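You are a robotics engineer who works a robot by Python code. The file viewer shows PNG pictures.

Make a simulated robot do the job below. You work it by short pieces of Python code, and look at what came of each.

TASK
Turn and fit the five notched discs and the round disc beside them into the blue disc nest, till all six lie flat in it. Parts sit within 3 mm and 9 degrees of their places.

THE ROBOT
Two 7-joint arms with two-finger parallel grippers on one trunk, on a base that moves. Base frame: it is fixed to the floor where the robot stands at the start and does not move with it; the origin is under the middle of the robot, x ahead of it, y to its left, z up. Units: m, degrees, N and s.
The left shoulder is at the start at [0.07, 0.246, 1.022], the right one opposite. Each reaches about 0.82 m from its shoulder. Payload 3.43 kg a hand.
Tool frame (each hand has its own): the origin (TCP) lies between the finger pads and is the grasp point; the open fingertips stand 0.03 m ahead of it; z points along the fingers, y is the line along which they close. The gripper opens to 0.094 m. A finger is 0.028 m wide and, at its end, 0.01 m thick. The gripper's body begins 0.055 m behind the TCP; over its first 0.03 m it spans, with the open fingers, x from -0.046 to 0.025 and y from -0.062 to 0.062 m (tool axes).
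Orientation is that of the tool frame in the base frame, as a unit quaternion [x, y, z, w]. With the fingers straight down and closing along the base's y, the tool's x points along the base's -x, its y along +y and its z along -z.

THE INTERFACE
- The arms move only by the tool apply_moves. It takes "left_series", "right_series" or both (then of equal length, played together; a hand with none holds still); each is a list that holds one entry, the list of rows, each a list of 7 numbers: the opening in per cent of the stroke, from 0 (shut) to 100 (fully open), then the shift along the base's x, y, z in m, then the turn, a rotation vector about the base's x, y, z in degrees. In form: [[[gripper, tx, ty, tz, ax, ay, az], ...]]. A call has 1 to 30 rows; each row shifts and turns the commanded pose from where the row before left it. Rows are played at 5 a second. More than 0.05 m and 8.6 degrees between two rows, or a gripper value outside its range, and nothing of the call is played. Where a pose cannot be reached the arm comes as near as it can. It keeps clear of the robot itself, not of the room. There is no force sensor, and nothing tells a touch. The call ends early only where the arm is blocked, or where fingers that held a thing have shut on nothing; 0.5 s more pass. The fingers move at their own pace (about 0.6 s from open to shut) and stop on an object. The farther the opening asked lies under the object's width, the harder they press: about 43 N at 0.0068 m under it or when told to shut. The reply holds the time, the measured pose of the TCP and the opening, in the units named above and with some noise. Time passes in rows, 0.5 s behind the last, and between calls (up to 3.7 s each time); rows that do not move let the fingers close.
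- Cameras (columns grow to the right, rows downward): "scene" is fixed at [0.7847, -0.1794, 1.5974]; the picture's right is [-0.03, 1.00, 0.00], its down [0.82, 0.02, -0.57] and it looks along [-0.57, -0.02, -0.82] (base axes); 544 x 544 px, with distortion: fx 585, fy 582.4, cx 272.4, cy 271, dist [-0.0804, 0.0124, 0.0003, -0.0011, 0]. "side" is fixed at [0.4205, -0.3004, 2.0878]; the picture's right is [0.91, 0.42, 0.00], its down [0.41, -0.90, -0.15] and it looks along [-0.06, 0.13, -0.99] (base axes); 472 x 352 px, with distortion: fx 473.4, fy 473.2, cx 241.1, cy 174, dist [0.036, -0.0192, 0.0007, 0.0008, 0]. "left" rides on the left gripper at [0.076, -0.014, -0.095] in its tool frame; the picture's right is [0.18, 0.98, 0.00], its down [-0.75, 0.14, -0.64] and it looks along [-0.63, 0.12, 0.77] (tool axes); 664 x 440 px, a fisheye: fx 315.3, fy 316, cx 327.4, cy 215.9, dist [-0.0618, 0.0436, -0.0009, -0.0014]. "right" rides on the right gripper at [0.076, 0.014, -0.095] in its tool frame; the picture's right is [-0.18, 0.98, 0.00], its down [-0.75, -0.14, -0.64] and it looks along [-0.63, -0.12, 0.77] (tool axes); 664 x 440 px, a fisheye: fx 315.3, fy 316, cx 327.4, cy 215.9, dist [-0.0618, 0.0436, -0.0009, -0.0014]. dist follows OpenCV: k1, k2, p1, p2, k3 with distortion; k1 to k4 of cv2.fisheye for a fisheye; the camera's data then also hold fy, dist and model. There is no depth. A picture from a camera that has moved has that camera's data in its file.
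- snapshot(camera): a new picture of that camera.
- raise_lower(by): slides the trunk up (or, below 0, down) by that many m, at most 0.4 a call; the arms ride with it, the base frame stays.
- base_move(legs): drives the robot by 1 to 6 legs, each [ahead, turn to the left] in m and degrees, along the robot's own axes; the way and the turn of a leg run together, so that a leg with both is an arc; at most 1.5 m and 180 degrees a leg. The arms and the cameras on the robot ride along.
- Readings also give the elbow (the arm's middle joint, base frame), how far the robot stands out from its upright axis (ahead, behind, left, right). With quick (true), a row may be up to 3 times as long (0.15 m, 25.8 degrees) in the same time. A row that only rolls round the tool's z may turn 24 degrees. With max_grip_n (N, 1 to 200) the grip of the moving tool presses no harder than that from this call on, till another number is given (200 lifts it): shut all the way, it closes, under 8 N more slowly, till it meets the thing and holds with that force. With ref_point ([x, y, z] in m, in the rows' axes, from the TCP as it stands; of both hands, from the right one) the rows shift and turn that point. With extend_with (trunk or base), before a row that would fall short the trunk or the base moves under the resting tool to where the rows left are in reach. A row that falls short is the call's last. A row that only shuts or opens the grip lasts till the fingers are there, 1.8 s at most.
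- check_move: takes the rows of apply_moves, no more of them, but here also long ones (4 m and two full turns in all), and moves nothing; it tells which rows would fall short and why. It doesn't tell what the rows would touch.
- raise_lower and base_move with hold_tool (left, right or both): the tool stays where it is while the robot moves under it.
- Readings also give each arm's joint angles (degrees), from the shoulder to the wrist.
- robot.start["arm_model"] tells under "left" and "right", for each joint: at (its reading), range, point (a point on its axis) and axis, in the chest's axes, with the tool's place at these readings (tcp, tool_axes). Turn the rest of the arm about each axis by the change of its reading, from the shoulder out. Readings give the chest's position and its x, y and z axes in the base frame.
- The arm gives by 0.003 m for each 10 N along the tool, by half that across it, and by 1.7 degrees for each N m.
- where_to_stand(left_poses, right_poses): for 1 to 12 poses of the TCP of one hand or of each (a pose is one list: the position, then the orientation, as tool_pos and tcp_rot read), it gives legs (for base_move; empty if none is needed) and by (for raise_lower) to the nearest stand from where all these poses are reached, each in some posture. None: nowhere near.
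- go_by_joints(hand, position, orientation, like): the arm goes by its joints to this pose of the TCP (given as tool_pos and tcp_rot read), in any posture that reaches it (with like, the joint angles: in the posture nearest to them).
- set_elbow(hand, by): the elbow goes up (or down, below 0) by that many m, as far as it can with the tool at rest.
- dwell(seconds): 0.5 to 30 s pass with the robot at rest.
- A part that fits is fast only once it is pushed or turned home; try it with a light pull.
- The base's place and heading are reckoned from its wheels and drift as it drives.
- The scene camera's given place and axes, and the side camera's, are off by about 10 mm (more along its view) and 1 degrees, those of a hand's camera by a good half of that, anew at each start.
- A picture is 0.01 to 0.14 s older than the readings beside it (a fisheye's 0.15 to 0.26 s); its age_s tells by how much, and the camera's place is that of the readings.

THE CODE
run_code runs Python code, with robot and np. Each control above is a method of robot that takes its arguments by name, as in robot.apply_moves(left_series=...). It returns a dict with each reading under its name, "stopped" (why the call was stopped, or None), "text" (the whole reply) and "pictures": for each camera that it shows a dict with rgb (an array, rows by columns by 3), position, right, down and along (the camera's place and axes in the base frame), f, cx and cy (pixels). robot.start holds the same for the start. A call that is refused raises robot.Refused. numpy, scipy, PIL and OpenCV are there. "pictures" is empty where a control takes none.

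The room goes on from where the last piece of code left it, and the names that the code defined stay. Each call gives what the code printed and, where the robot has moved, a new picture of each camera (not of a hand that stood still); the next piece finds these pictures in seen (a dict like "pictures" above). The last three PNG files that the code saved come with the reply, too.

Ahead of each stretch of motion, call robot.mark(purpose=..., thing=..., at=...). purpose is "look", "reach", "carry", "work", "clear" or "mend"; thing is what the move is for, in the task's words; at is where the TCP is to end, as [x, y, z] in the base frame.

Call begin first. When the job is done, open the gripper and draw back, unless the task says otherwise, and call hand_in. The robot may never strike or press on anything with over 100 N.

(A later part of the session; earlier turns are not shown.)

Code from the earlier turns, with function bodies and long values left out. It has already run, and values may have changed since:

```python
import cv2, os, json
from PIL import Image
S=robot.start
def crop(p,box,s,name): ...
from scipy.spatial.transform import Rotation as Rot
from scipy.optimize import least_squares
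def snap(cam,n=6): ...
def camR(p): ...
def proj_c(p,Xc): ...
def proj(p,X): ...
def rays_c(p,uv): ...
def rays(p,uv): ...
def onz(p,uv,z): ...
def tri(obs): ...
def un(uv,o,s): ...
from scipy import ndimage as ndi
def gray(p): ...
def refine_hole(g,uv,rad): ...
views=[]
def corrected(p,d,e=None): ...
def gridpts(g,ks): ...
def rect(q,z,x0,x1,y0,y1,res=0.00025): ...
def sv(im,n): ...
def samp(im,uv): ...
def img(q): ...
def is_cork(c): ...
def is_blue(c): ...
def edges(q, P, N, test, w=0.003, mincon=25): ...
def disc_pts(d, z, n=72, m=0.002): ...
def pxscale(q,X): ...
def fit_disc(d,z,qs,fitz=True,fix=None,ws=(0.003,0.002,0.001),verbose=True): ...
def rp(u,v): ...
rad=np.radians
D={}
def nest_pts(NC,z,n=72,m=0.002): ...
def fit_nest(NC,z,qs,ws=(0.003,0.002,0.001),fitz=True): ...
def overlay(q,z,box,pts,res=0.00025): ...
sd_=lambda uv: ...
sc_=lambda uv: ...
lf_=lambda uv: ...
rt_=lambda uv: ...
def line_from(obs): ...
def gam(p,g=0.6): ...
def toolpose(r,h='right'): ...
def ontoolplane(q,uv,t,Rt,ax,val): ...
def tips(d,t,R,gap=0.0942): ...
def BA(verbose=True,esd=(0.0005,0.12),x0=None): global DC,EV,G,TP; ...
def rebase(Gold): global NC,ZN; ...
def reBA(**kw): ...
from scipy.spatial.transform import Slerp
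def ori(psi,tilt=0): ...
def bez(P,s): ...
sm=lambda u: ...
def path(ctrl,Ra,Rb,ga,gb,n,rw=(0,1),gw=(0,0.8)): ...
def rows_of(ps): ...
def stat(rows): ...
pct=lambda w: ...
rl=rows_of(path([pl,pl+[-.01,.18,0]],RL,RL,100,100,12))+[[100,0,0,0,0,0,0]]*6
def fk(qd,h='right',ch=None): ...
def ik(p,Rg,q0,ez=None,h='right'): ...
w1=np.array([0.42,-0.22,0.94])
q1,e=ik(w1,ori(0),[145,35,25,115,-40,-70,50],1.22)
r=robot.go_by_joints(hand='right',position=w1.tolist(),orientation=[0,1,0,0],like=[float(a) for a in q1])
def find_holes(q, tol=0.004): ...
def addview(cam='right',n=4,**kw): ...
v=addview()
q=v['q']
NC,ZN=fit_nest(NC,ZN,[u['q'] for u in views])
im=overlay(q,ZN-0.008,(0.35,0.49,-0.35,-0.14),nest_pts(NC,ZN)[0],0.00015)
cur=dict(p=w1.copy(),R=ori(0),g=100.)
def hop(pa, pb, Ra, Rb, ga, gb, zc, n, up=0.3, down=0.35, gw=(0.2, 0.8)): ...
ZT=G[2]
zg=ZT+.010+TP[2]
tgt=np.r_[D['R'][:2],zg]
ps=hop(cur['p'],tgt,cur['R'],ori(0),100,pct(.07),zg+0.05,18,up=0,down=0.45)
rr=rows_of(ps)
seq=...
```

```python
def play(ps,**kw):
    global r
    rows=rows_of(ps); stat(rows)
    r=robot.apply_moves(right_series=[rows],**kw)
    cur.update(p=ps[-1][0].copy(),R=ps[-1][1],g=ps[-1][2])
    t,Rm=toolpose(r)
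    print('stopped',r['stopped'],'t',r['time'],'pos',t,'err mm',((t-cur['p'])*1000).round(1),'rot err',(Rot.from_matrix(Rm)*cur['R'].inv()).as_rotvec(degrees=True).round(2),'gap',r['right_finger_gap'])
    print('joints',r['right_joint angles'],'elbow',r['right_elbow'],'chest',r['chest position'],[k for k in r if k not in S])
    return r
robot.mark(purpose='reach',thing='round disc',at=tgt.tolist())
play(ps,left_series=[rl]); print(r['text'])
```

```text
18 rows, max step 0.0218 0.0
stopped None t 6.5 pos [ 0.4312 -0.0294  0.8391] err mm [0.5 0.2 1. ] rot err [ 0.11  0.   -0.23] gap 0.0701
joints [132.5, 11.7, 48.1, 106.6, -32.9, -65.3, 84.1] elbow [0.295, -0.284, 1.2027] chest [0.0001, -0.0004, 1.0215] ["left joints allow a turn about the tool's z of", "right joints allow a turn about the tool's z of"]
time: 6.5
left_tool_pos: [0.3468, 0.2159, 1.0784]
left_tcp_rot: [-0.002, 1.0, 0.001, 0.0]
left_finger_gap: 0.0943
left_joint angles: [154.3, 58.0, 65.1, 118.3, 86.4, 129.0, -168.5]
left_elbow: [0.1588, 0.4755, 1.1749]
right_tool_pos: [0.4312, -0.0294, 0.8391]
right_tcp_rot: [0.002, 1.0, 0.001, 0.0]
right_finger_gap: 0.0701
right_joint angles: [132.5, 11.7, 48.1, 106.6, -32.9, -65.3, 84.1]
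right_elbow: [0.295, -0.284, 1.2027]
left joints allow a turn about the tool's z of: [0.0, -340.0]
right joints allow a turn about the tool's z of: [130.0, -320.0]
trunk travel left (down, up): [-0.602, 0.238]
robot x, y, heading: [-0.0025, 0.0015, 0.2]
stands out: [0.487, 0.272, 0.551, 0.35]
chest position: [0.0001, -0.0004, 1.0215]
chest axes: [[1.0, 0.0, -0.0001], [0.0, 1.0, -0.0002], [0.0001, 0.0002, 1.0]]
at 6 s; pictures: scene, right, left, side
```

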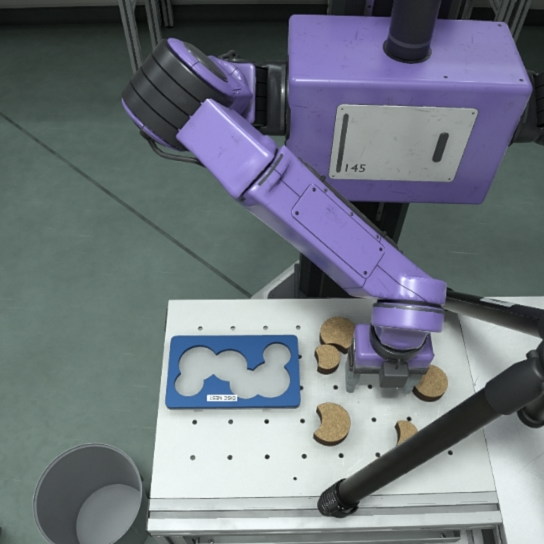

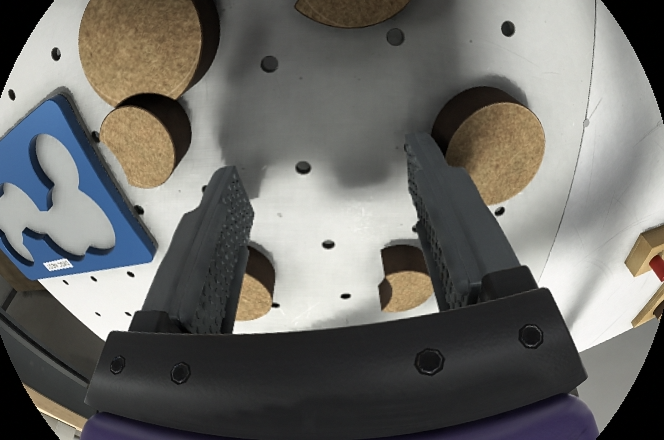

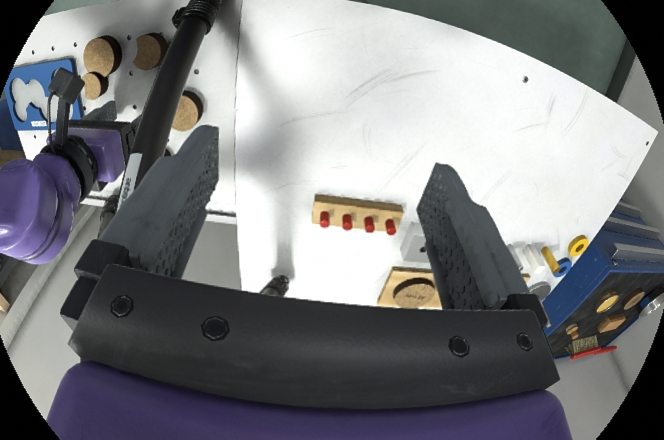

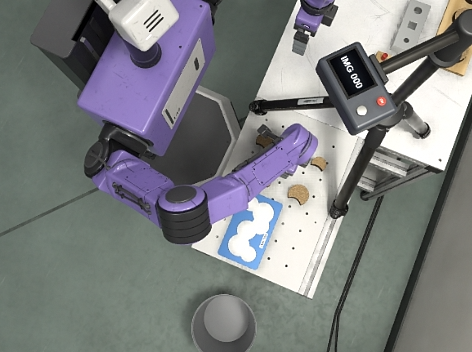

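```python
v=addview(); print(list(v['holes']))
reBA()
q=v['q']
def fixed(cam):
    p,_=snap(cam,4); return corrected(p,DC[cam])
qs_=fixed('scene'); qd_=fixed('side'); ql_=fixed('left')
c=onz(q,(497,153),G[2]+.02)[0]; print(c)
for qq in ([q],[qs_],[ql_]): fit_disc([c[0],c[1],.025],G[2]+.02,qq,fitz=False)
fit_disc([c[0],c[1],.025],G[2]+.02,[q,qs_])
for k in 'ABEF': print(k,(D[k][:3]*1000).round(1)); fit_disc(D[k],G[2]+.02,[q,qs_])
fit_nest(NC,ZN,[q,qs_])
crop(qs_,(300,270,480,470),6,'a.png'); crop(gam(q,.8),(0,0,664,440),2,'b.png')
```

```text
[(0, 2), (0, 3), (1, 7), (3, 0), (3, 1), (3, 2), (3, 5), (4, 0), (4, 5)]
0 scene 22 rms px 0.07 
   tips [[1.0, 0.4], [0.8, 0.0], [0.7, 0.1], [0.4, 0.0], [-0.5, -0.2], [-0.8, -0.3]]
1 left 19 rms px 0.12 (array([-0.5 ,  0.71, -0.14]), array([0.02, 0.11, 0.11]))
   tips [[-0.3, 0.1], [0.3, -0.5], [-0.3, -0.1], [-0.1, 0.7]]
2 right 11 rms px 0.07 (array([-0.1 , -0.26,  0.2 ]), array([ 0.05,  0.  , -0.  ]))
   tips [[-0.3, -0.0], [0.2, 0.4], [0.5, -0.0], [-0.4, -0.5]]
3 side 22 rms px 0.13 
4 right 15 rms px 0.08 (array([ 0.6 , -0.13, -0.6 ]), array([-0.07,  0.01, -0.05]))
5 right 9 rms px 0.09 (array([-0.22,  0.21,  0.21]), array([ 0.06, -0.04, -0.05]))
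grid [ 0.43496 -0.11371  0.80094  0.03807  0.05     0.05   ] tip [0.0136 0.0006 0.0271] sd [0.00037 0.00027 0.00234 0.00123 0.0001  0.00022 0.0023 ]
scene [-2.2  1.1 14.1] [-0.15  0.82 -0.05] sd [1.5 2.  2. ] [0.12 0.1  0.06]
side [ 2.1 -7.6  4.7] [ 0.56 -0.24 -0.11] sd [5.8 5.5 2.6] [0.24 0.26 0.09]
left [2.8 1.2 6.8] [ 0.45 -0.1   0.14] sd [0.4 1.5 1.9] [0.14 0.13 0.1 ]
right [ 2.3 -2.6 12.3] [ 0.04 -0.05  0.43] sd [0.2 1.5 1.8] [0.08 0.08 0.07]
[0.42679661 0.04459749 0.82093851]
  n [45] mad px 0.42 xy r [429.2  45.3  24.9] z 820.9 
  n [48] mad px 0.1 xy r [429.6  45.2  25.1] z 820.9 
  n [42] mad px 0.25 xy r [429.7  45.5  25.1] z 820.9 
  n [43, 48] mad px 0.14 xy r [429.5  45.4  25. ] z 820.5 
A [354.6 -82.5  27.8]
  n [56, 49] mad px 0.12 xy r [354.6 -82.9  27.7] z 820.4 phi -13.7 dist 46.9 rn 27.7 inner 19.2
B [ 394.7 -102.1   19.8]
  n [70, 58] mad px 0.21 xy r [ 394.7 -102.3   19.6] z 820.7 phi -83.2 dist 39.5 rn 27.6 inner 12.0
E [ 493.5 -100.2   27.7]
  n [29, 87] mad px 0.11 xy r [ 493.3 -100.5   27.8] z 821.0 phi -97.7 dist 33.4 rn 22.3 inner 11.2
F [ 5.093e+02 -5.000e-01  1.940e+01]
  n [66, 42] mad px 0.15 xy r [509.3  -0.8  19.6] z 821.1 phi -96.6 dist 34.3 rn 29.3 inner 5.1
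[194, 248] 0.12 z 0.8116447827977629
[[ 436.9 -298.9   20.8]
 [ 404.7 -288.4   28.7]
 [ 407.1 -243.5   26. ]
 [ 435.2 -217.3   23.7]
 [ 427.8 -183.6   28.8]
 [ 387.9 -174.2   20.6]]
0 1 dist 33.8 ang 161.9  inner(i) 5.1 inner(i+1) 13.1
1 2 dist 44.9 ang 87.0  inner(i) 18.9 inner(i+1) 16.2
2 3 dist 38.4 ang 42.9  inner(i) 14.7 inner(i+1) 12.4
3 4 dist 34.6 ang 102.4  inner(i) 5.8 inner(i+1) 10.9
4 5 dist 41.0 ang 166.8  inner(i) 20.3 inner(i+1) 12.2
at 6 s; pictures: a.png, b.png
```

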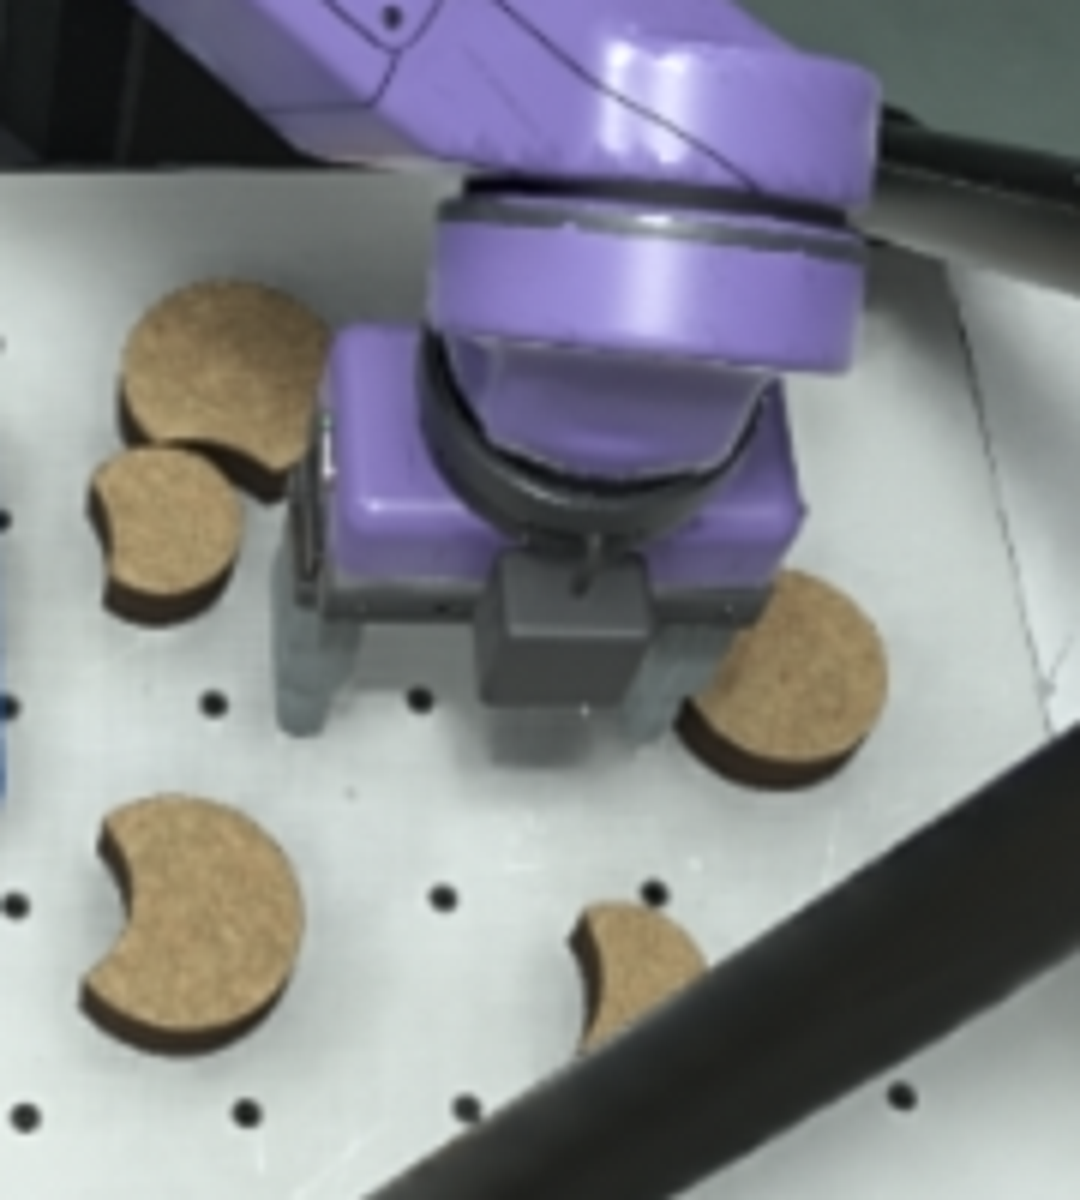

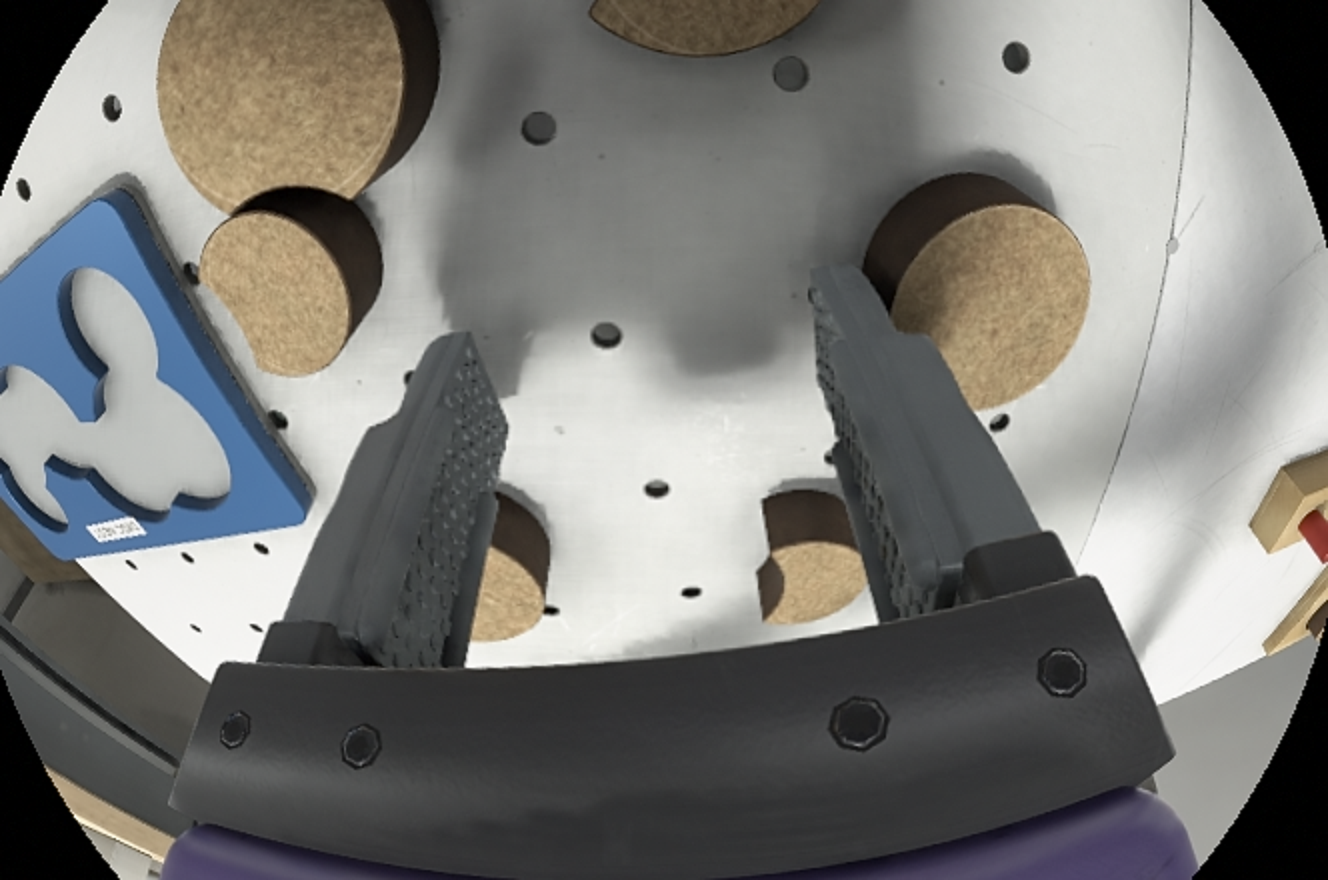

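```python
D['R']=np.array([.4295,.0454,.0251])
Q={u['cam']:u['q'] for u in views[:4]}
L1=line_from([(Q['side'],sd_((606,1020)),sd_((790,670))),(Q['scene'],sc_((195,968)),sc_((775,607))),(Q['right'],rt_((1115,1243)),rt_((1320,1362))),(Q['left'],lf_((422,450)),lf_((444,570)))])
L2=line_from([(Q['side'],sd_((190,535)),sd_((550,512))),(Q['scene'],sc_((570,198)),sc_((960,290))),(Q['left'],lf_((750,70)),lf_((740,590)))])
OB=[]
for L in (L1,L2):
    for z in np.arange(.81,1.165,.005): OB.append(np.r_[L(z),0.024 if z<.87 else (0.015 if z<1.08 else 0.02)])
for z in np.arange(1.03,1.5,.01): OB.append([.556,.092,z,0.05 if 1.15<z<1.19 else .022])
for a in [(.43,-.03),(.45,0),(.5,-.05),(.48,-.08),(.465,-.04)]: OB.append([a[0],a[1],1.45,.05])
OB.append([.465,-.04,1.38,.05]); OB=np.array(OB)
def boxp(x,y,z,s=0.007):
    g=[np.linspace(a,b,int((b-a)/s)+2) for a,b in(x,y,z)]; P=np.array(np.meshgrid(*g)).reshape(3,-1).T
    k=sum((P[:,i]==g[i][0])|(P[:,i]==g[i][-1]) for i in range(3))>0; return np.c_[P[k],np.zeros(k.sum())]
aa=np.linspace(0,2*np.pi,32,endpoint=False)
def cyl(r,z0,z1): return np.vstack([np.c_[r*np.cos(aa),r*np.sin(aa),np.full(32,z),0*aa] for z in np.linspace(z0,z1,7)])
def handparts(gap):
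    h=gap/2
    return {'body':boxp((-.027,.027),(-.056,.056),(-.112,-.055)),'box':boxp((-.05,-.025),(-.016,.016),(-.105,-.058)),'flange':cyl(.04,-.15,-.11),'wrist':np.array([[0,0,-.19,.056]]),'cam':np.array([[.09,.017,-.113,.022],[.06,.012,-.12,.012]]),
     'fing':np.vstack([boxp((-.014,.014),(h,h+.017),(-.075,0)),boxp((-.014,.014),(-h-.017,-h),(-.075,0)),boxp((-.014,.014),(h,h+.011),(0,.027)),boxp((-.014,.014),(-h-.011,-h),(0,.027))])}
def clear(p,Rg,gap=.07):
    o={}
    for k,P in handparts(gap).items():
        X=p+Rg.apply(P[:,:3]); o[k]=int(1000*(np.linalg.norm(X[:,None]-OB[None,:,:3],axis=2)-OB[None,:,3]-P[:,3:4]).min())
    return o
def drawm(q,p,Rg,gap,box,s):
    im=np.array(Image.fromarray(q['rgb']).crop(box).resize(((box[2]-box[0])*s,(box[3]-box[1])*s),Image.BICUBIC))
    def put(X,rr,col):
        for x,r_ in zip(X,rr):
            if r_>0:
                d=x-q['C']; d/=np.linalg.norm(d); e1=np.cross(d,[1,0,0]); e1/=np.linalg.norm(e1); e2=np.cross(d,e1)
                u=(proj(q,x+r_*(np.outer(np.cos(aa),e1)+np.outer(np.sin(aa),e2)))-box[:2]+.5)*s; cv2.polylines(im,[u.astype(np.int32)],True,col,1)
            else:
                u=(proj(q,x)[0]-box[:2]+.5)*s; cv2.circle(im,(int(u[0]),int(u[1])),1,col,-1)
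    for k,P in handparts(gap).items(): put(p+Rg.apply(P[:,:3]),P[:,3],(255,255,0))
    put(OB[::4,:3],OB[::4,3],(255,0,0)); return im
sv(drawm(qs_,cur['p'],cur['R'],.07,(300,250,544,530),4),'a.png'); sv(drawm(qd_,cur['p'],cur['R'],.07,(220,20,440,240),5),'b.png'); sv(drawm(ql_,cur['p'],cur['R'],.07,(0,0,250,280),4),'c.png')
def grasp_pose(c,psi,tilt,h=.010,off=0):
    Rg=ori(psi,tilt); return np.r_[c[:2],G[2]+h]-Rg.apply([off,0,TP[2]]),Rg
for psi in (60,75,90,105):
    for tl_ in (-10,-15,-20): print('R',psi,tl_,clear(*grasp_pose(D['R'],psi,tl_)))
for psi in (64,74,84,94,104):
    for tl_ in (-30,-20,-10,0,10,20): print('F',psi,tl_,clear(*grasp_pose(D['F'],psi,tl_),gap=.055))
```

```text
R 60 -10 {'body': -10, 'box': 20, 'flange': 7, 'wrist': 4, 'cam': 75, 'fing': 7}
R 60 -15 {'body': -2, 'box': 18, 'flange': 16, 'wrist': 20, 'cam': 85, 'fing': 10}
R 60 -20 {'body': 3, 'box': 20, 'flange': 25, 'wrist': 36, 'cam': 94, 'fing': 15}
R 75 -10 {'body': 0, 'box': 14, 'flange': 11, 'wrist': 6, 'cam': 88, 'fing': 14}
R 75 -15 {'body': 8, 'box': 16, 'flange': 22, 'wrist': 23, 'cam': 99, 'fing': 21}
R 75 -20 {'body': 15, 'box': 22, 'flange': 32, 'wrist': 40, 'cam': 109, 'fing': 27}
R 90 -10 {'body': 12, 'box': 9, 'flange': 14, 'wrist': 6, 'cam': 97, 'fing': 26}
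R 90 -15 {'body': 20, 'box': 16, 'flange': 27, 'wrist': 24, 'cam': 109, 'fing': 34}
R 90 -20 {'body': 27, 'box': 25, 'flange': 38, 'wrist': 42, 'cam': 120, 'fing': 40}
R 105 -10 {'body': 26, 'box': 8, 'flange': 16, 'wrist': 4, 'cam': 103, 'fing': 39}
R 105 -15 {'body': 34, 'box': 18, 'flange': 29, 'wrist': 22, 'cam': 111, 'fing': 46}
R 105 -20 {'body': 41, 'box': 29, 'flange': 41, 'wrist': 40, 'cam': 111, 'fing': 48}
F 64 -30 {'body': 31, 'box': 61, 'flange': 58, 'wrist': 70, 'cam': 126, 'fing': 46}
F 64 -20 {'body': 24, 'box': 57, 'flange': 46, 'wrist': 45, 'cam': 117, 'fing': 41}
F 64 -10 {'body': 19, 'box': 59, 'flange': 35, 'wrist': 20, 'cam': 103, 'fing': 40}
F 64 0 {'body': 19, 'box': 64, 'flange': 26, 'wrist': 1, 'cam': 89, 'fing': 40}
F 64 10 {'body': 19, 'box': 75, 'flange': 28, 'wrist': -11, 'cam': 77, 'fing': 42}
F 64 20 {'body': 26, 'box': 87, 'flange': 40, 'wrist': -45, 'cam': 69, 'fing': 50}
F 74 -30 {'body': 23, 'box': 57, 'flange': 47, 'wrist': 59, 'cam': 110, 'fing': 38}
F 74 -20 {'body': 18, 'box': 57, 'flange': 39, 'wrist': 36, 'cam': 104, 'fing': 38}
F 74 -10 {'body': 18, 'box': 60, 'flange': 30, 'wrist': 15, 'cam': 92, 'fing': 37}
F 74 0 {'body': 18, 'box': 69, 'flange': 26, 'wrist': 1, 'cam': 81, 'fing': 39}
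F 74 10 {'body': 20, 'box': 80, 'flange': 32, 'wrist': -10, 'cam': 72, 'fing': 46}
F 74 20 {'body': 35, 'box': 86, 'flange': 42, 'wrist': -41, 'cam': 66, 'fing': 57}
F 84 -30 {'body': 15, 'box': 53, 'flange': 36, 'wrist': 46, 'cam': 93, 'fing': 32}
F 84 -20 {'body': 14, 'box': 55, 'flange': 30, 'wrist': 26, 'cam': 89, 'fing': 31}
F 84 -10 {'body': 14, 'box': 61, 'flange': 24, 'wrist': 9, 'cam': 80, 'fing': 34}
F 84 0 {'body': 14, 'box': 74, 'flange': 26, 'wrist': 1, 'cam': 72, 'fing': 40}
F 84 10 {'body': 25, 'box': 80, 'flange': 36, 'wrist': -8, 'cam': 66, 'fing': 51}
F 84 20 {'body': 44, 'box': 87, 'flange': 39, 'wrist': -32, 'cam': 61, 'fing': 64}
F 94 -30 {'body': 6, 'box': 47, 'flange': 24, 'wrist': 33, 'cam': 73, 'fing': 22}
F 94 -20 {'body': 6, 'box': 52, 'flange': 21, 'wrist': 16, 'cam': 73, 'fing': 26}
F 94 -10 {'body': 6, 'box': 63, 'flange': 19, 'wrist': 3, 'cam': 67, 'fing': 33}
F 94 0 {'body': 14, 'box': 78, 'flange': 25, 'wrist': 1, 'cam': 62, 'fing': 44}
F 94 10 {'body': 32, 'box': 78, 'flange': 41, 'wrist': -4, 'cam': 58, 'fing': 57}
F 94 20 {'body': 47, 'box': 83, 'flange': 38, 'wrist': -20, 'cam': 55, 'fing': 70}
F 104 -30 {'body': -4, 'box': 40, 'flange': 12, 'wrist': 19, 'cam': 53, 'fing': 17}
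F 104 -20 {'body': -3, 'box': 50, 'flange': 12, 'wrist': 5, 'cam': 55, 'fing': 24}
F 104 -10 {'body': 3, 'box': 65, 'flange': 14, 'wrist': -3, 'cam': 53, 'fing': 35}
F 104 0 {'body': 20, 'box': 75, 'flange': 25, 'wrist': 1, 'cam': 50, 'fing': 49}
F 104 10 {'body': 41, 'box': 70, 'flange': 42, 'wrist': -1, 'cam': 47, 'fing': 64}
F 104 20 {'body': 42, 'box': 72, 'flange': 32, 'wrist': -22, 'cam': 48, 'fing': 77}
at 6 s; pictures: a.png, b.png, c.png
```

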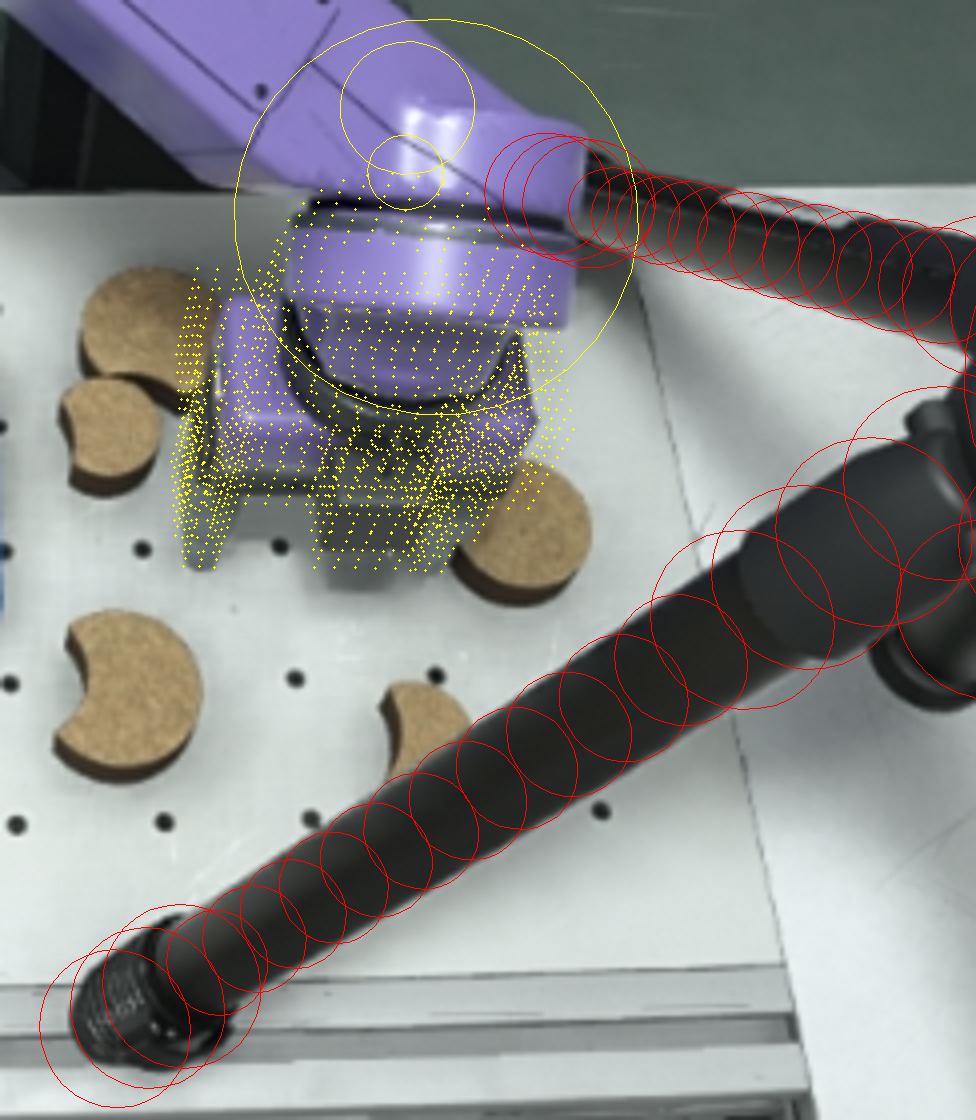

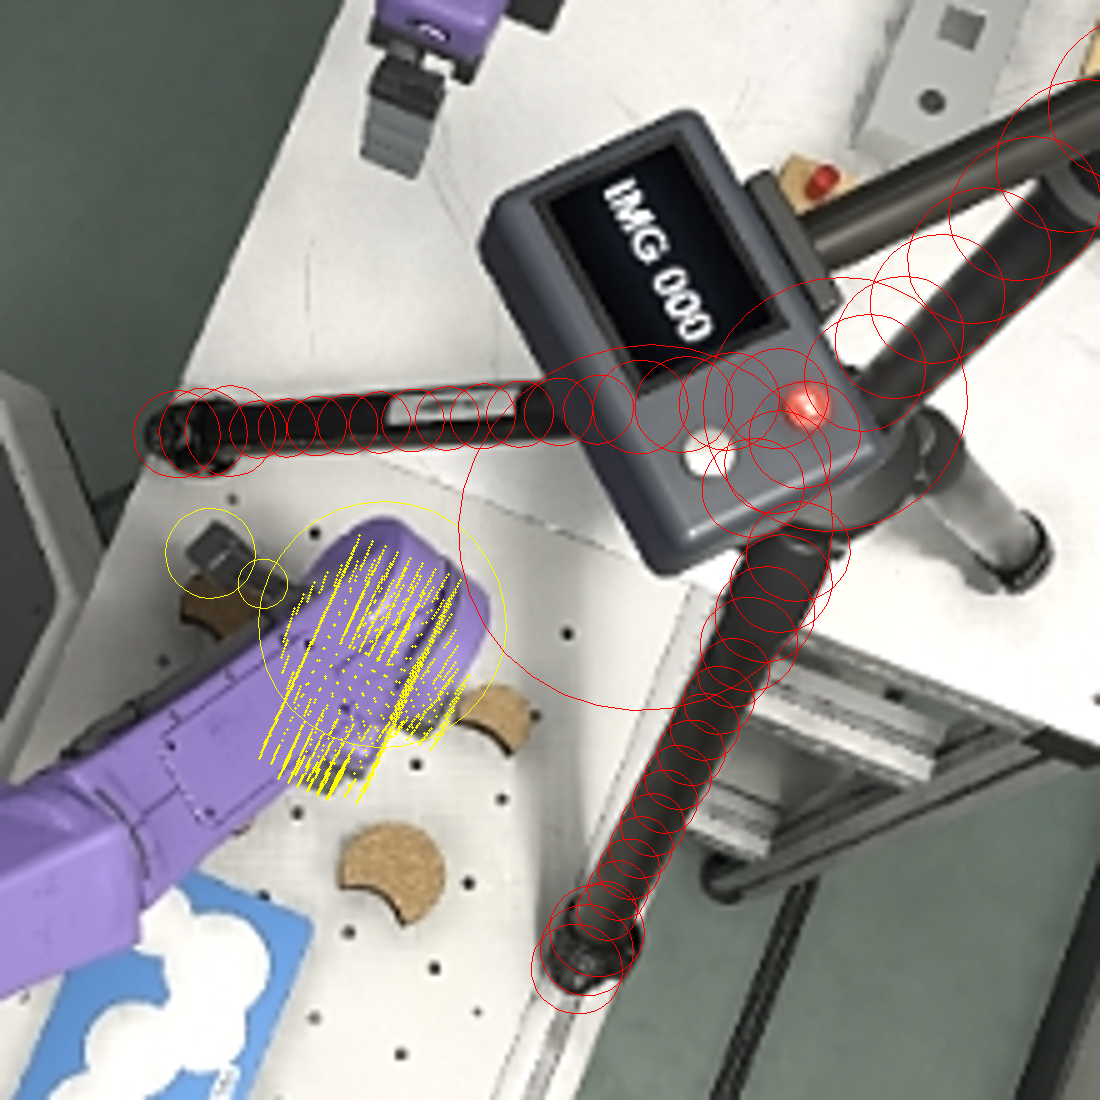

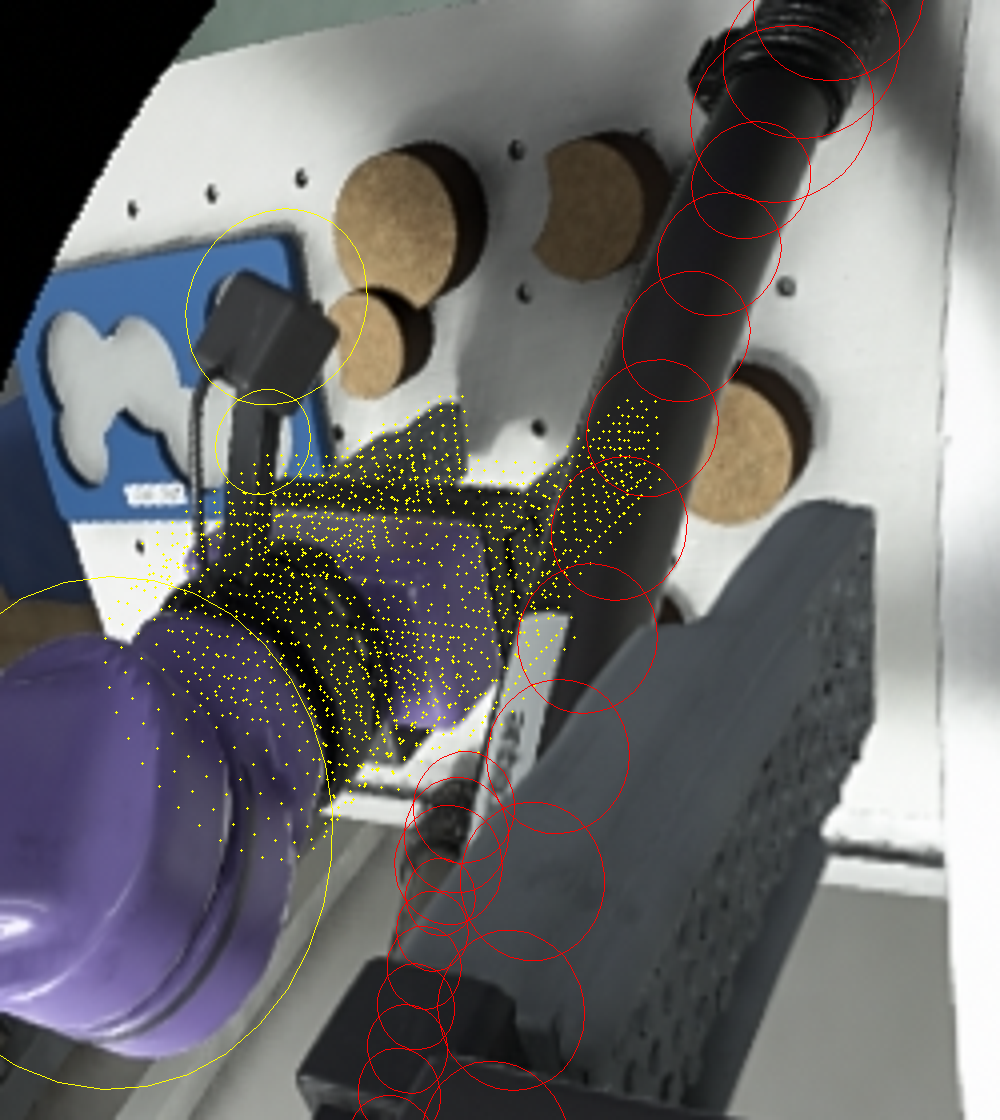

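```python
def tip_of(p,Rg): return p+Rg.apply([0,0,TP[2]])
def seg(u,a,b): return np.clip((u-a)/(b-a),0,1)
def hop2(pb,Rb,gb,hc,n,up=(0,.25),xy=(.17,.85),rot=None,down=(.7,1),gw=(.25,.7),via=None):
    # path of the fingertip point; hc = its height over the board on the way
    Ra=cur['R']; a=tip_of(cur['p'],Ra); b=tip_of(pb,Rb); zc=G[2]+hc; rot=rot or xy
    sl=Slerp([0,1],Rot.concatenate([Ra,Rb])); out=[]
    for i in range(n+1):
        u=i/n; w=seg(u,*rot); Rg=sl(float(.5*w+.5*sm(w)))
        P=bez([a[:2]]+([via] if via is not None else [])+[b[:2]],sm(seg(u,*xy)))
        z=a[2]+(zc-a[2])*sm(seg(u,*up))+(b[2]-zc)*sm(seg(u,*down))
        out.append((np.r_[P,z]-Rg.apply([0,0,TP[2]]),Rg,cur['g']+(gb-cur['g'])*seg(u,*gw)))
    return out
def vet(ps,gap=None,show=True):
    for p,Rg,g in ps:
        c=clear(p,Rg,gap or g*.000942); k=min(c,key=c.get)
        if show: print(((tip_of(p,Rg)-[0,0,G[2]])*1000).round(),k,c[k],end=' | ')
    print(); rows=rows_of(ps); stat(rows); print(robot.check_move(right_series=[rows])['text'])
pg,Rg=grasp_pose(D['R'],100,-15,h=.0115,off=0.004)
print('lower corner side',Rg.apply([.014,0,0]))
pre=pg-Rg.apply([0,0,.022])
ps=hop2(pre,Rg,pct(.07),.048,22,up=(0,.22),xy=(.35,.97),rot=(.15,.88),down=(.7,1))
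vet(ps)
```

```text
lower corner side [ 0.00234824 -0.01331752 -0.00362347]
[431. -30.  10.] body 42 | [431. -30.  14.] body 41 | [431. -30.  24.] body 41 | [431. -30.  36.] body 41 | [431. -30.  45.] body 42 | [431. -30.  48.] body 45 | [431. -30.  48.] body 45 | [431. -30.  48.] body 45 | [431. -29.  48.] body 45 | [431. -28.  48.] body 45 | [431. -24.  48.] body 44 | [431. -19.  48.] body 42 | [430. -12.  48.] body 40 | [430.  -5.  48.] body 37 | [430.   3.  48.] body 35 | [430.  11.  48.] box 33 | [430.  19.  48.] box 27 | [430.  26.  46.] box 22 | [430.  33.  43.] box 18 | [430.  38.  40.] box 15 | [430.  42.  37.] box 13 | [430.  43.  35.] box 12 | [430.  44.  34.] box 12 | 
22 rows, max step 0.0116 7.84
every row is in reach
at 6 s; pictures: scene, side
```

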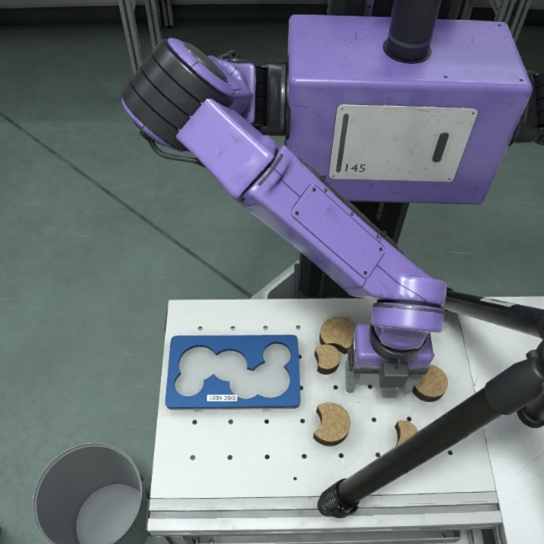

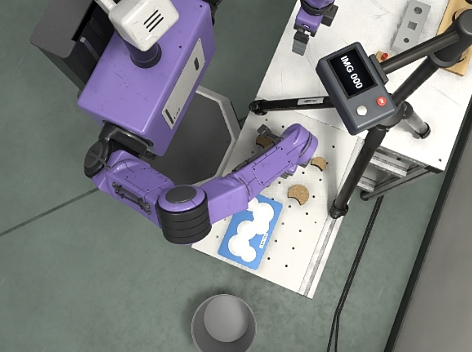

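```python
pg,Rg=grasp_pose(D['R'],100,-16,h=.0115,off=0.002)
hd=np.array([np.cos(rad(100)),np.sin(rad(100)),0])
pre=pg-hd*.02+[0,0,.02]
ps=hop2(pre,Rg,pct(.07),.048,21,up=(0,.22),xy=(.35,1),rot=(.15,.9),down=(.7,1))
print(min(min(clear(p,R_).values()) for p,R_,g in ps),clear(pg,Rg))
robot.mark(purpose='mend',thing='round disc',at=pre.tolist())
play(ps)
v=addview(); print(list(v['holes'])); reBA(); q=v['q']
print(D['R']); fit_disc(D['R'],G[2]+.02,[q],fitz=False)
```

```text
30 {'body': 28, 'box': 16, 'flange': 29, 'wrist': 25, 'cam': 114, 'fing': 42}
21 rows, max step 0.0121 7.99
stopped None t 11.0 pos [0.4344 0.0201 0.8564] err mm [ 0.5 -0.1 -2.7] rot err [ 0.08  0.01 -0.09] gap 0.0701
joints [109.3, 24.9, 73.2, 104.4, -46.6, -74.6, -6.2] elbow [0.3328, -0.3408, 1.1063] chest [0.0001, -0.0005, 1.0214] ["right joints allow a turn about the tool's z of"]
[(0, 7), (3, 5), (3, 6), (4, 5), (4, 7)]
0 scene 22 rms px 0.07 
   tips [[1.0, 0.5], [0.6, 0.0], [0.6, 0.1], [0.3, 0.1], [-0.4, -0.1], [-0.7, -0.2]]
1 left 19 rms px 0.12 (array([-0.54,  0.74, -0.23]), array([0.02, 0.12, 0.11]))
   tips [[-0.3, 0.1], [0.2, -0.5], [-0.2, -0.1], [-0.1, 0.8]]
2 right 11 rms px 0.06 (array([-0.12, -0.21,  0.11]), array([0.02, 0.02, 0.01]))
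   tips [[-0.2, 0.0], [0.3, 0.4], [0.4, -0.0], [-0.4, -0.5]]
3 side 22 rms px 0.13 
4 right 15 rms px 0.08 (array([ 0.63, -0.08, -0.81]), array([-0.08,  0.03, -0.03]))
5 right 9 rms px 0.09 (array([-0.22,  0.25,  0.01]), array([ 0.05, -0.02, -0.03]))
6 right 5 rms px 0.06 (array([ 0.11, -0.24,  0.58]), array([ 0.06,  0.1 , -0.03]))
grid [ 0.43479 -0.11365  0.80193  0.03824  0.05     0.05   ] tip [0.0136 0.0006 0.0261] sd [0.0003  0.00025 0.00168 0.00117 0.0001  0.00019 0.0018 ]
scene [-2.1  0.8 13.4] [-0.13  0.82 -0.06] sd [1.5 1.9 1.5] [0.11 0.1  0.06]
side [ 2.1 -7.7  3.7] [ 0.56 -0.24 -0.12] sd [5.8 5.5 2.1] [0.24 0.26 0.09]
left [2.7 1.9 5.8] [ 0.45 -0.09  0.14] sd [0.4 1.2 1.3] [0.14 0.13 0.1 ]
right [ 2.3 -1.9 11.3] [ 0.01 -0.04  0.45] sd [0.2 1.2 1.2] [0.07 0.07 0.07]
[0.42930364 0.04546337 0.0251    ]
  n [25] mad px 0.25 xy r [429.2  45.1  25. ] z 821.9
at 11 s; pictures: scene, right, side
```

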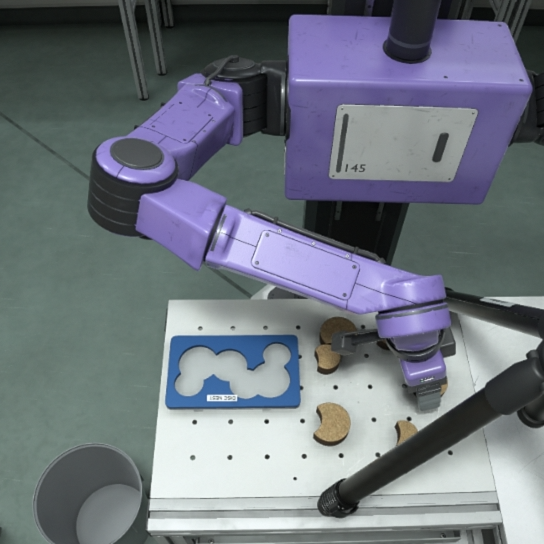

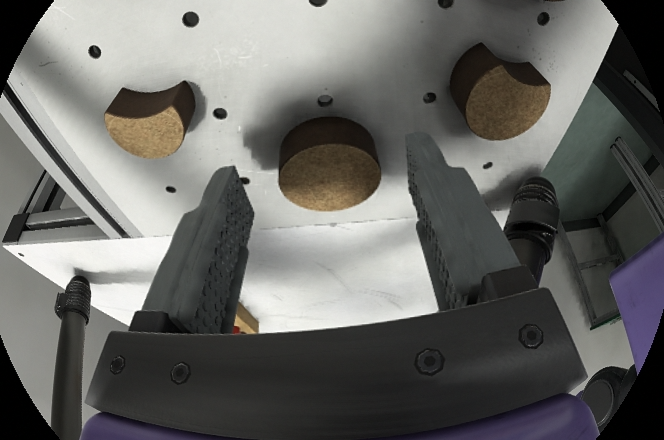

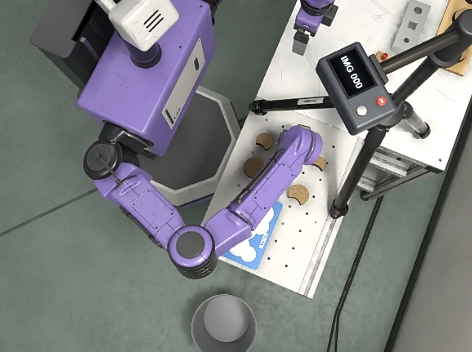

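```python
def sync(rot=False):
    t,Rm=toolpose(r); cur['p']=t
    if rot: cur['R']=Rot.from_matrix(Rm)
sync()
pg,Rg=grasp_pose(D['R'],100,-16,h=.0125,off=0.002)
ps=path([cur['p'],np.r_[pg[:2],(cur['p'][2]+pg[2])/2],pg],cur['R'],Rg,cur['g'],pct(.064),6)
robot.mark(purpose='reach',thing='round disc',at=pg.tolist())
play(ps)
v=addview(); print(list(v['holes'])); reBA(verbose=False); q=v['q']; print(EV[len(views)-1][:3]*1000)
d,_=fit_disc(D['R'],G[2]+.02,[q],fitz=False)
t,Rm=toolpose(r); dt=Rm.T@(np.r_[d[:2],G[2]+.0125]-t); print('disc in tool',dt*1000)
if abs(dt[1])<.003 and abs(dt[0])<.006:
    play([(cur['p'],cur['R'],cur['g']),(cur['p'],cur['R'],0)],max_grip_n=15)
```

```text
6 rows, max step 0.0073 0.0
stopped None t 12.6 pos [0.4299 0.0412 0.8412] err mm [-0.3  0.9  1.1] rot err [-0.1   0.15 -0.06] gap 0.064
joints [108.0, 20.8, 72.1, 102.6, -48.6, -71.8, -5.2] elbow [0.341, -0.3224, 1.1003] chest [0.0001, -0.0005, 1.0214] ["right joints allow a turn about the tool's z of"]
[(0, 7), (3, 6), (4, 7)]
[0.4711423  0.50867953 0.46584643]
  n [] mad px 0.0 xy r [429.1  45.4  25.1] z 820.8 
disc in tool [ 3.55653302e+00 -2.48458723e-02  2.80424799e+01]
1 rows, max step 0.0 0.0
stopped None t 14.2 pos [0.4296 0.0414 0.8415] err mm [-0.6  1.1  1.4] rot err [-0.01  0.1  -0.23] gap 0.0499
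joints [108.2, 20.8, 72.0, 102.6, -48.5, -71.8, -5.2] elbow [0.338, -0.3235, 1.1014] chest [0.0001, -0.0005, 1.0214] ["right joints allow a turn about the tool's z of"]
at 14 s; pictures: scene, right, side
```

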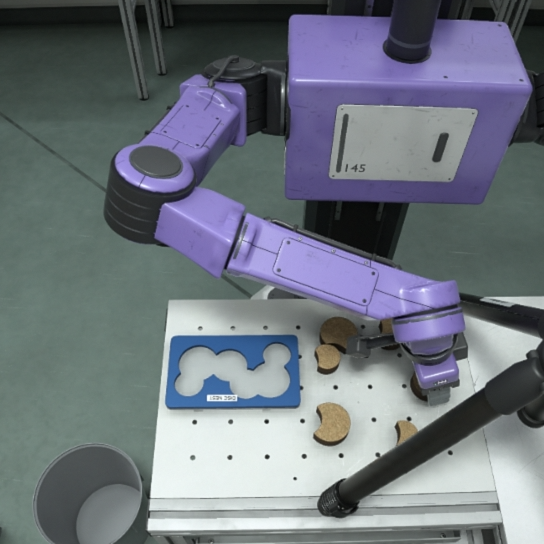

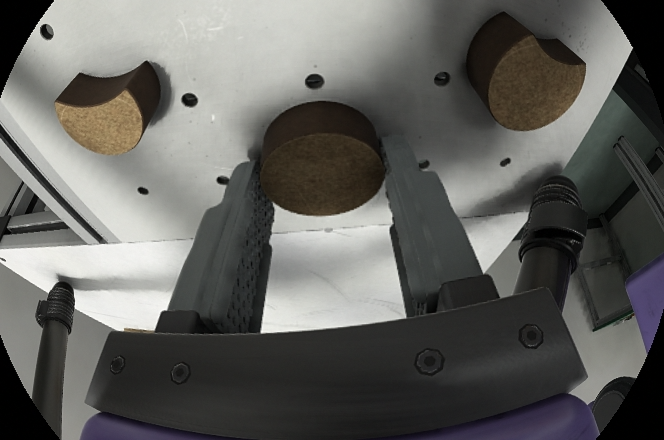

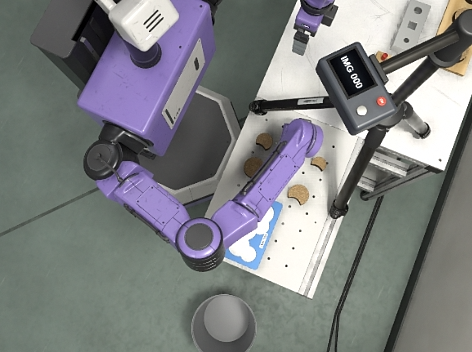

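```python
def is_cork(c): return (c[...,0]>52)&(c[...,0]>1.3*c[...,2])&(c[...,1]>1.15*c[...,2])
def is_blue(c): return (c[...,2]>50)&(c[...,2]>1.45*c[...,0])
def is_side(c): return (c[...,0]<85)&(c[...,0]>1.15*c[...,2])
def edges(q,P,N,test,w=0.003,mincon=None):
    im=img(q); uv0=proj(q,P); T=np.c_[-N[:,1],N[:,0],0*N[:,0]]
    dn=(proj(q,P+N*1e-4)-uv0)/1e-4; dt=(proj(q,P+T*1e-4)-uv0)/1e-4
    pxm=np.abs(dn[:,0]*dt[:,1]-dn[:,1]*dt[:,0])/np.linalg.norm(dt,axis=1)
    n=81; tt=np.linspace(-1,1,n); W=w+2.5/pxm
    X=P[:,None,:]+N[:,None,:]*(tt[None,:]*W[:,None])[...,None]
    uv=proj(q,X.reshape(-1,3)).reshape(len(P),n,2); td=(dt/np.linalg.norm(dt,axis=1)[:,None])[:,None,:]
    C=np.mean([cv2.remap(im,*[(uv+td*o)[...,j].astype(np.float32) for j in(0,1)],cv2.INTER_CUBIC) for o in(-1,0,1)],0)
    out=[];idx=[]
    for i in range(len(P)):
        if uv[i].min()<1 or uv[i,:,0].max()>im.shape[1]-2 or uv[i,:,1].max()>im.shape[0]-2: continue
        step=W[i]*2/(n-1)*pxm[i]; k=max(1,int(round(2.0/step)))
        L=C[i]@np.array([.3,.59,.11]); gr=np.abs(ndi.gaussian_filter1d(L,0.4/step,order=1))/step
        if not test(C[i,:k].mean(0)): continue
        base=L[:k].mean(); thr=max(0.11*base,4,0.3*gr[k:n-k].max() if test is not is_blue else 0)
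        for j in range(k,n-k):
            if gr[j]>=gr[j-1] and gr[j]>gr[j+1] and gr[j]>thr and abs(L[j+k//3]-L[max(0,j-k-k//2):j-k+1].mean())>0.2*base:
                if not test(C[i,j-k]): break
                den=gr[j-1]-2*gr[j]+gr[j+1]; dj=0.5*(gr[j-1]-gr[j+1])/den if den<0 else 0
                out.append(uv[i,j]+dj*(uv[i,j+1]-uv[i,j])); idx.append(i); break
    return np.array(out).reshape(-1,2),np.array(idx,int)
RN={'A':.026,'C':.026,'E':.0238,'F':.0287,'B':.0287}
allq=[u['q'] for u in views]
for k in RN:
    d=D[k].copy(); d[4]+=RN[k]-d[5]; d[5]=RN[k]; print(k); D[k],zz=fit_disc(d,G[2]+.02,allq,fix=[5],ws=(.0015,.001))
print(G); NC,ZN=fit_nest(NC,ZN,allq[:6],ws=(.0015,.001))
ONTABLE=set('ABCEF')
def disc_res(e,X,l):
    r_=np.linalg.norm(X-e[:2],axis=1)-e[2]
    if len(e)>3:
        c2=e[:2]+e[4]*np.array([np.cos(e[3]),np.sin(e[3])]); r_=np.where(l==1,e[5]-np.linalg.norm(X-c2,axis=1),r_)
    return r_
def localize(p,use=('holes','nest','discs'),verbose=True):
    e=np.zeros(6)
    for w in (.002,.001):
        q=corrected(p,DC['right'],e); hh=find_holes(q) if 'holes' in use else {}; ob=[]
        if 'nest' in use:
            P,N,lab=nest_pts(NC,ZN); uv,ix=edges(q,P,N,is_blue,w)
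            if len(ix): ob.append(('n',rays_c(q,uv),lab[ix],ZN))
        if 'discs' in use:
            for k in ONTABLE:
                P,N,lab=disc_pts(D[k],G[2]+.02); uv,ix=edges(q,P,N,is_cork,w)
                if len(ix): ob.append((k,rays_c(q,uv),lab[ix],G[2]+.02))
        def res(x):
            q=corrected(p,DC['right'],x); o=[x[:3]/.001,x[3:]/rad(.15)]
            if hh: o.append(((proj(q,gridpts(G,list(hh)))-np.array(list(hh.values())))/.2).ravel())
            for k,dc,l,z in ob:
                d=dc@q['R'].T; s=(z-q['C'][2])/d[:,2]; X=(q['C']+d*s[:,None])[:,:2]
                r_=(np.linalg.norm(X-NC[l,:2],axis=1)-NC[l,2]) if k=='n' else disc_res(D[k],X,l)
                r_=r_*q['f']/s/.35; o.append(0.5*np.sign(r_)*np.sqrt(np.log1p(r_*r_)))
            return np.concatenate(o)
        s=least_squares(res,e,x_scale=.001); e=s.x
    if verbose: print('loc holes',len(hh),[(o[0],len(o[2])) for o in ob],'dC',(e[:3]*1000).round(2),'dR',np.degrees(e[3:]).round(2))
    return corrected(p,DC['right'],e)
def show(q,sets,box,s,name,g=.7):
    im=np.array(Image.fromarray(gam(q,g)).crop(box).resize(((box[2]-box[0])*s,(box[3]-box[1])*s),Image.BICUBIC))
    for X,col in sets:
        for u in (proj(q,X)-box[:2]+.5)*s: cv2.circle(im,(int(u[0]),int(u[1])),1,col,-1)
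    sv(im,name)
p,_=snap('right',4); q=localize(p)
d,_=fit_disc(D['R'],G[2]+.02,[q],fitz=False,ws=(.002,.001))
d,_=fit_disc(D['R'],G[2]+.02,[q],fitz=False,fix=[2],ws=(.002,.001))
show(q,[(disc_pts(d,G[2]+.02)[0],(255,0,0)),(disc_pts(d,G[2])[0],(0,255,0))],(220,70,430,240),6,'a.png')
held=dict(k='R',d=d,z=G[2]+.02,q=q)
```

```text
A
  n [77, 70, 50, 67, 42, 59] mad px 0.19 xy r [354.3 -82.6  27.6] z 820.8 phi -13.7 dist 45.2 rn 26.0 inner 19.2
C
  n [71, 74, 73, 33, 19, 78, 77] mad px 0.29 xy r [349.3  -4.9  22.5] z 820.9 phi -100.2 dist 38.0 rn 26.0 inner 12.0
E
  n [78, 15, 89, 82, 29, 28] mad px 0.14 xy r [ 493.2 -100.3   27.7] z 820.7 phi -97.5 dist 35.1 rn 23.8 inner 11.3
F
  n [36, 45, 39, 53, 46, 65, 52, 57] mad px 0.19 xy r [509.4  -0.7  19.5] z 820.8 phi -97.0 dist 33.7 rn 28.7 inner 5.0
B
  n [55, 66, 70, 59, 68, 61] mad px 0.16 xy r [ 394.4 -102.2   19.7] z 820.8 phi -82.2 dist 40.8 rn 28.7 inner 12.1
[ 0.43466457 -0.11370707  0.80075829  0.03868901  0.05        0.05      ]
[243, 248, 249, 243, 239, 193] 0.18 z 0.8115598677664176
[[ 436.9 -298.9   20.6]
 [ 404.5 -288.4   28.7]
 [ 406.8 -243.2   26. ]
 [ 435.  -217.4   23.7]
 [ 427.7 -183.4   28.7]
 [ 387.7 -174.2   20.6]]
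0 1 dist 34.0 ang 161.9  inner(i) 5.2 inner(i+1) 13.4
1 2 dist 45.2 ang 87.1  inner(i) 19.3 inner(i+1) 16.5
2 3 dist 38.3 ang 42.5  inner(i) 14.5 inner(i+1) 12.3
3 4 dist 34.8 ang 102.2  inner(i) 6.1 inner(i+1) 11.0
4 5 dist 41.0 ang 167.1  inner(i) 20.4 inner(i+1) 12.3
loc holes 2 [('C', 78), ('F', 57)] dC [ 0.62 -0.07 -0.6 ] dR [ 0.27  0.04 -0.04]
  n [12] mad px 0.08 xy r [428.7  45.3  24.9] z 820.8 
  n [13] mad px 0.16 xy r [429.1  45.2  25.1] z 820.8
at 14 s; pictures: a.png
```

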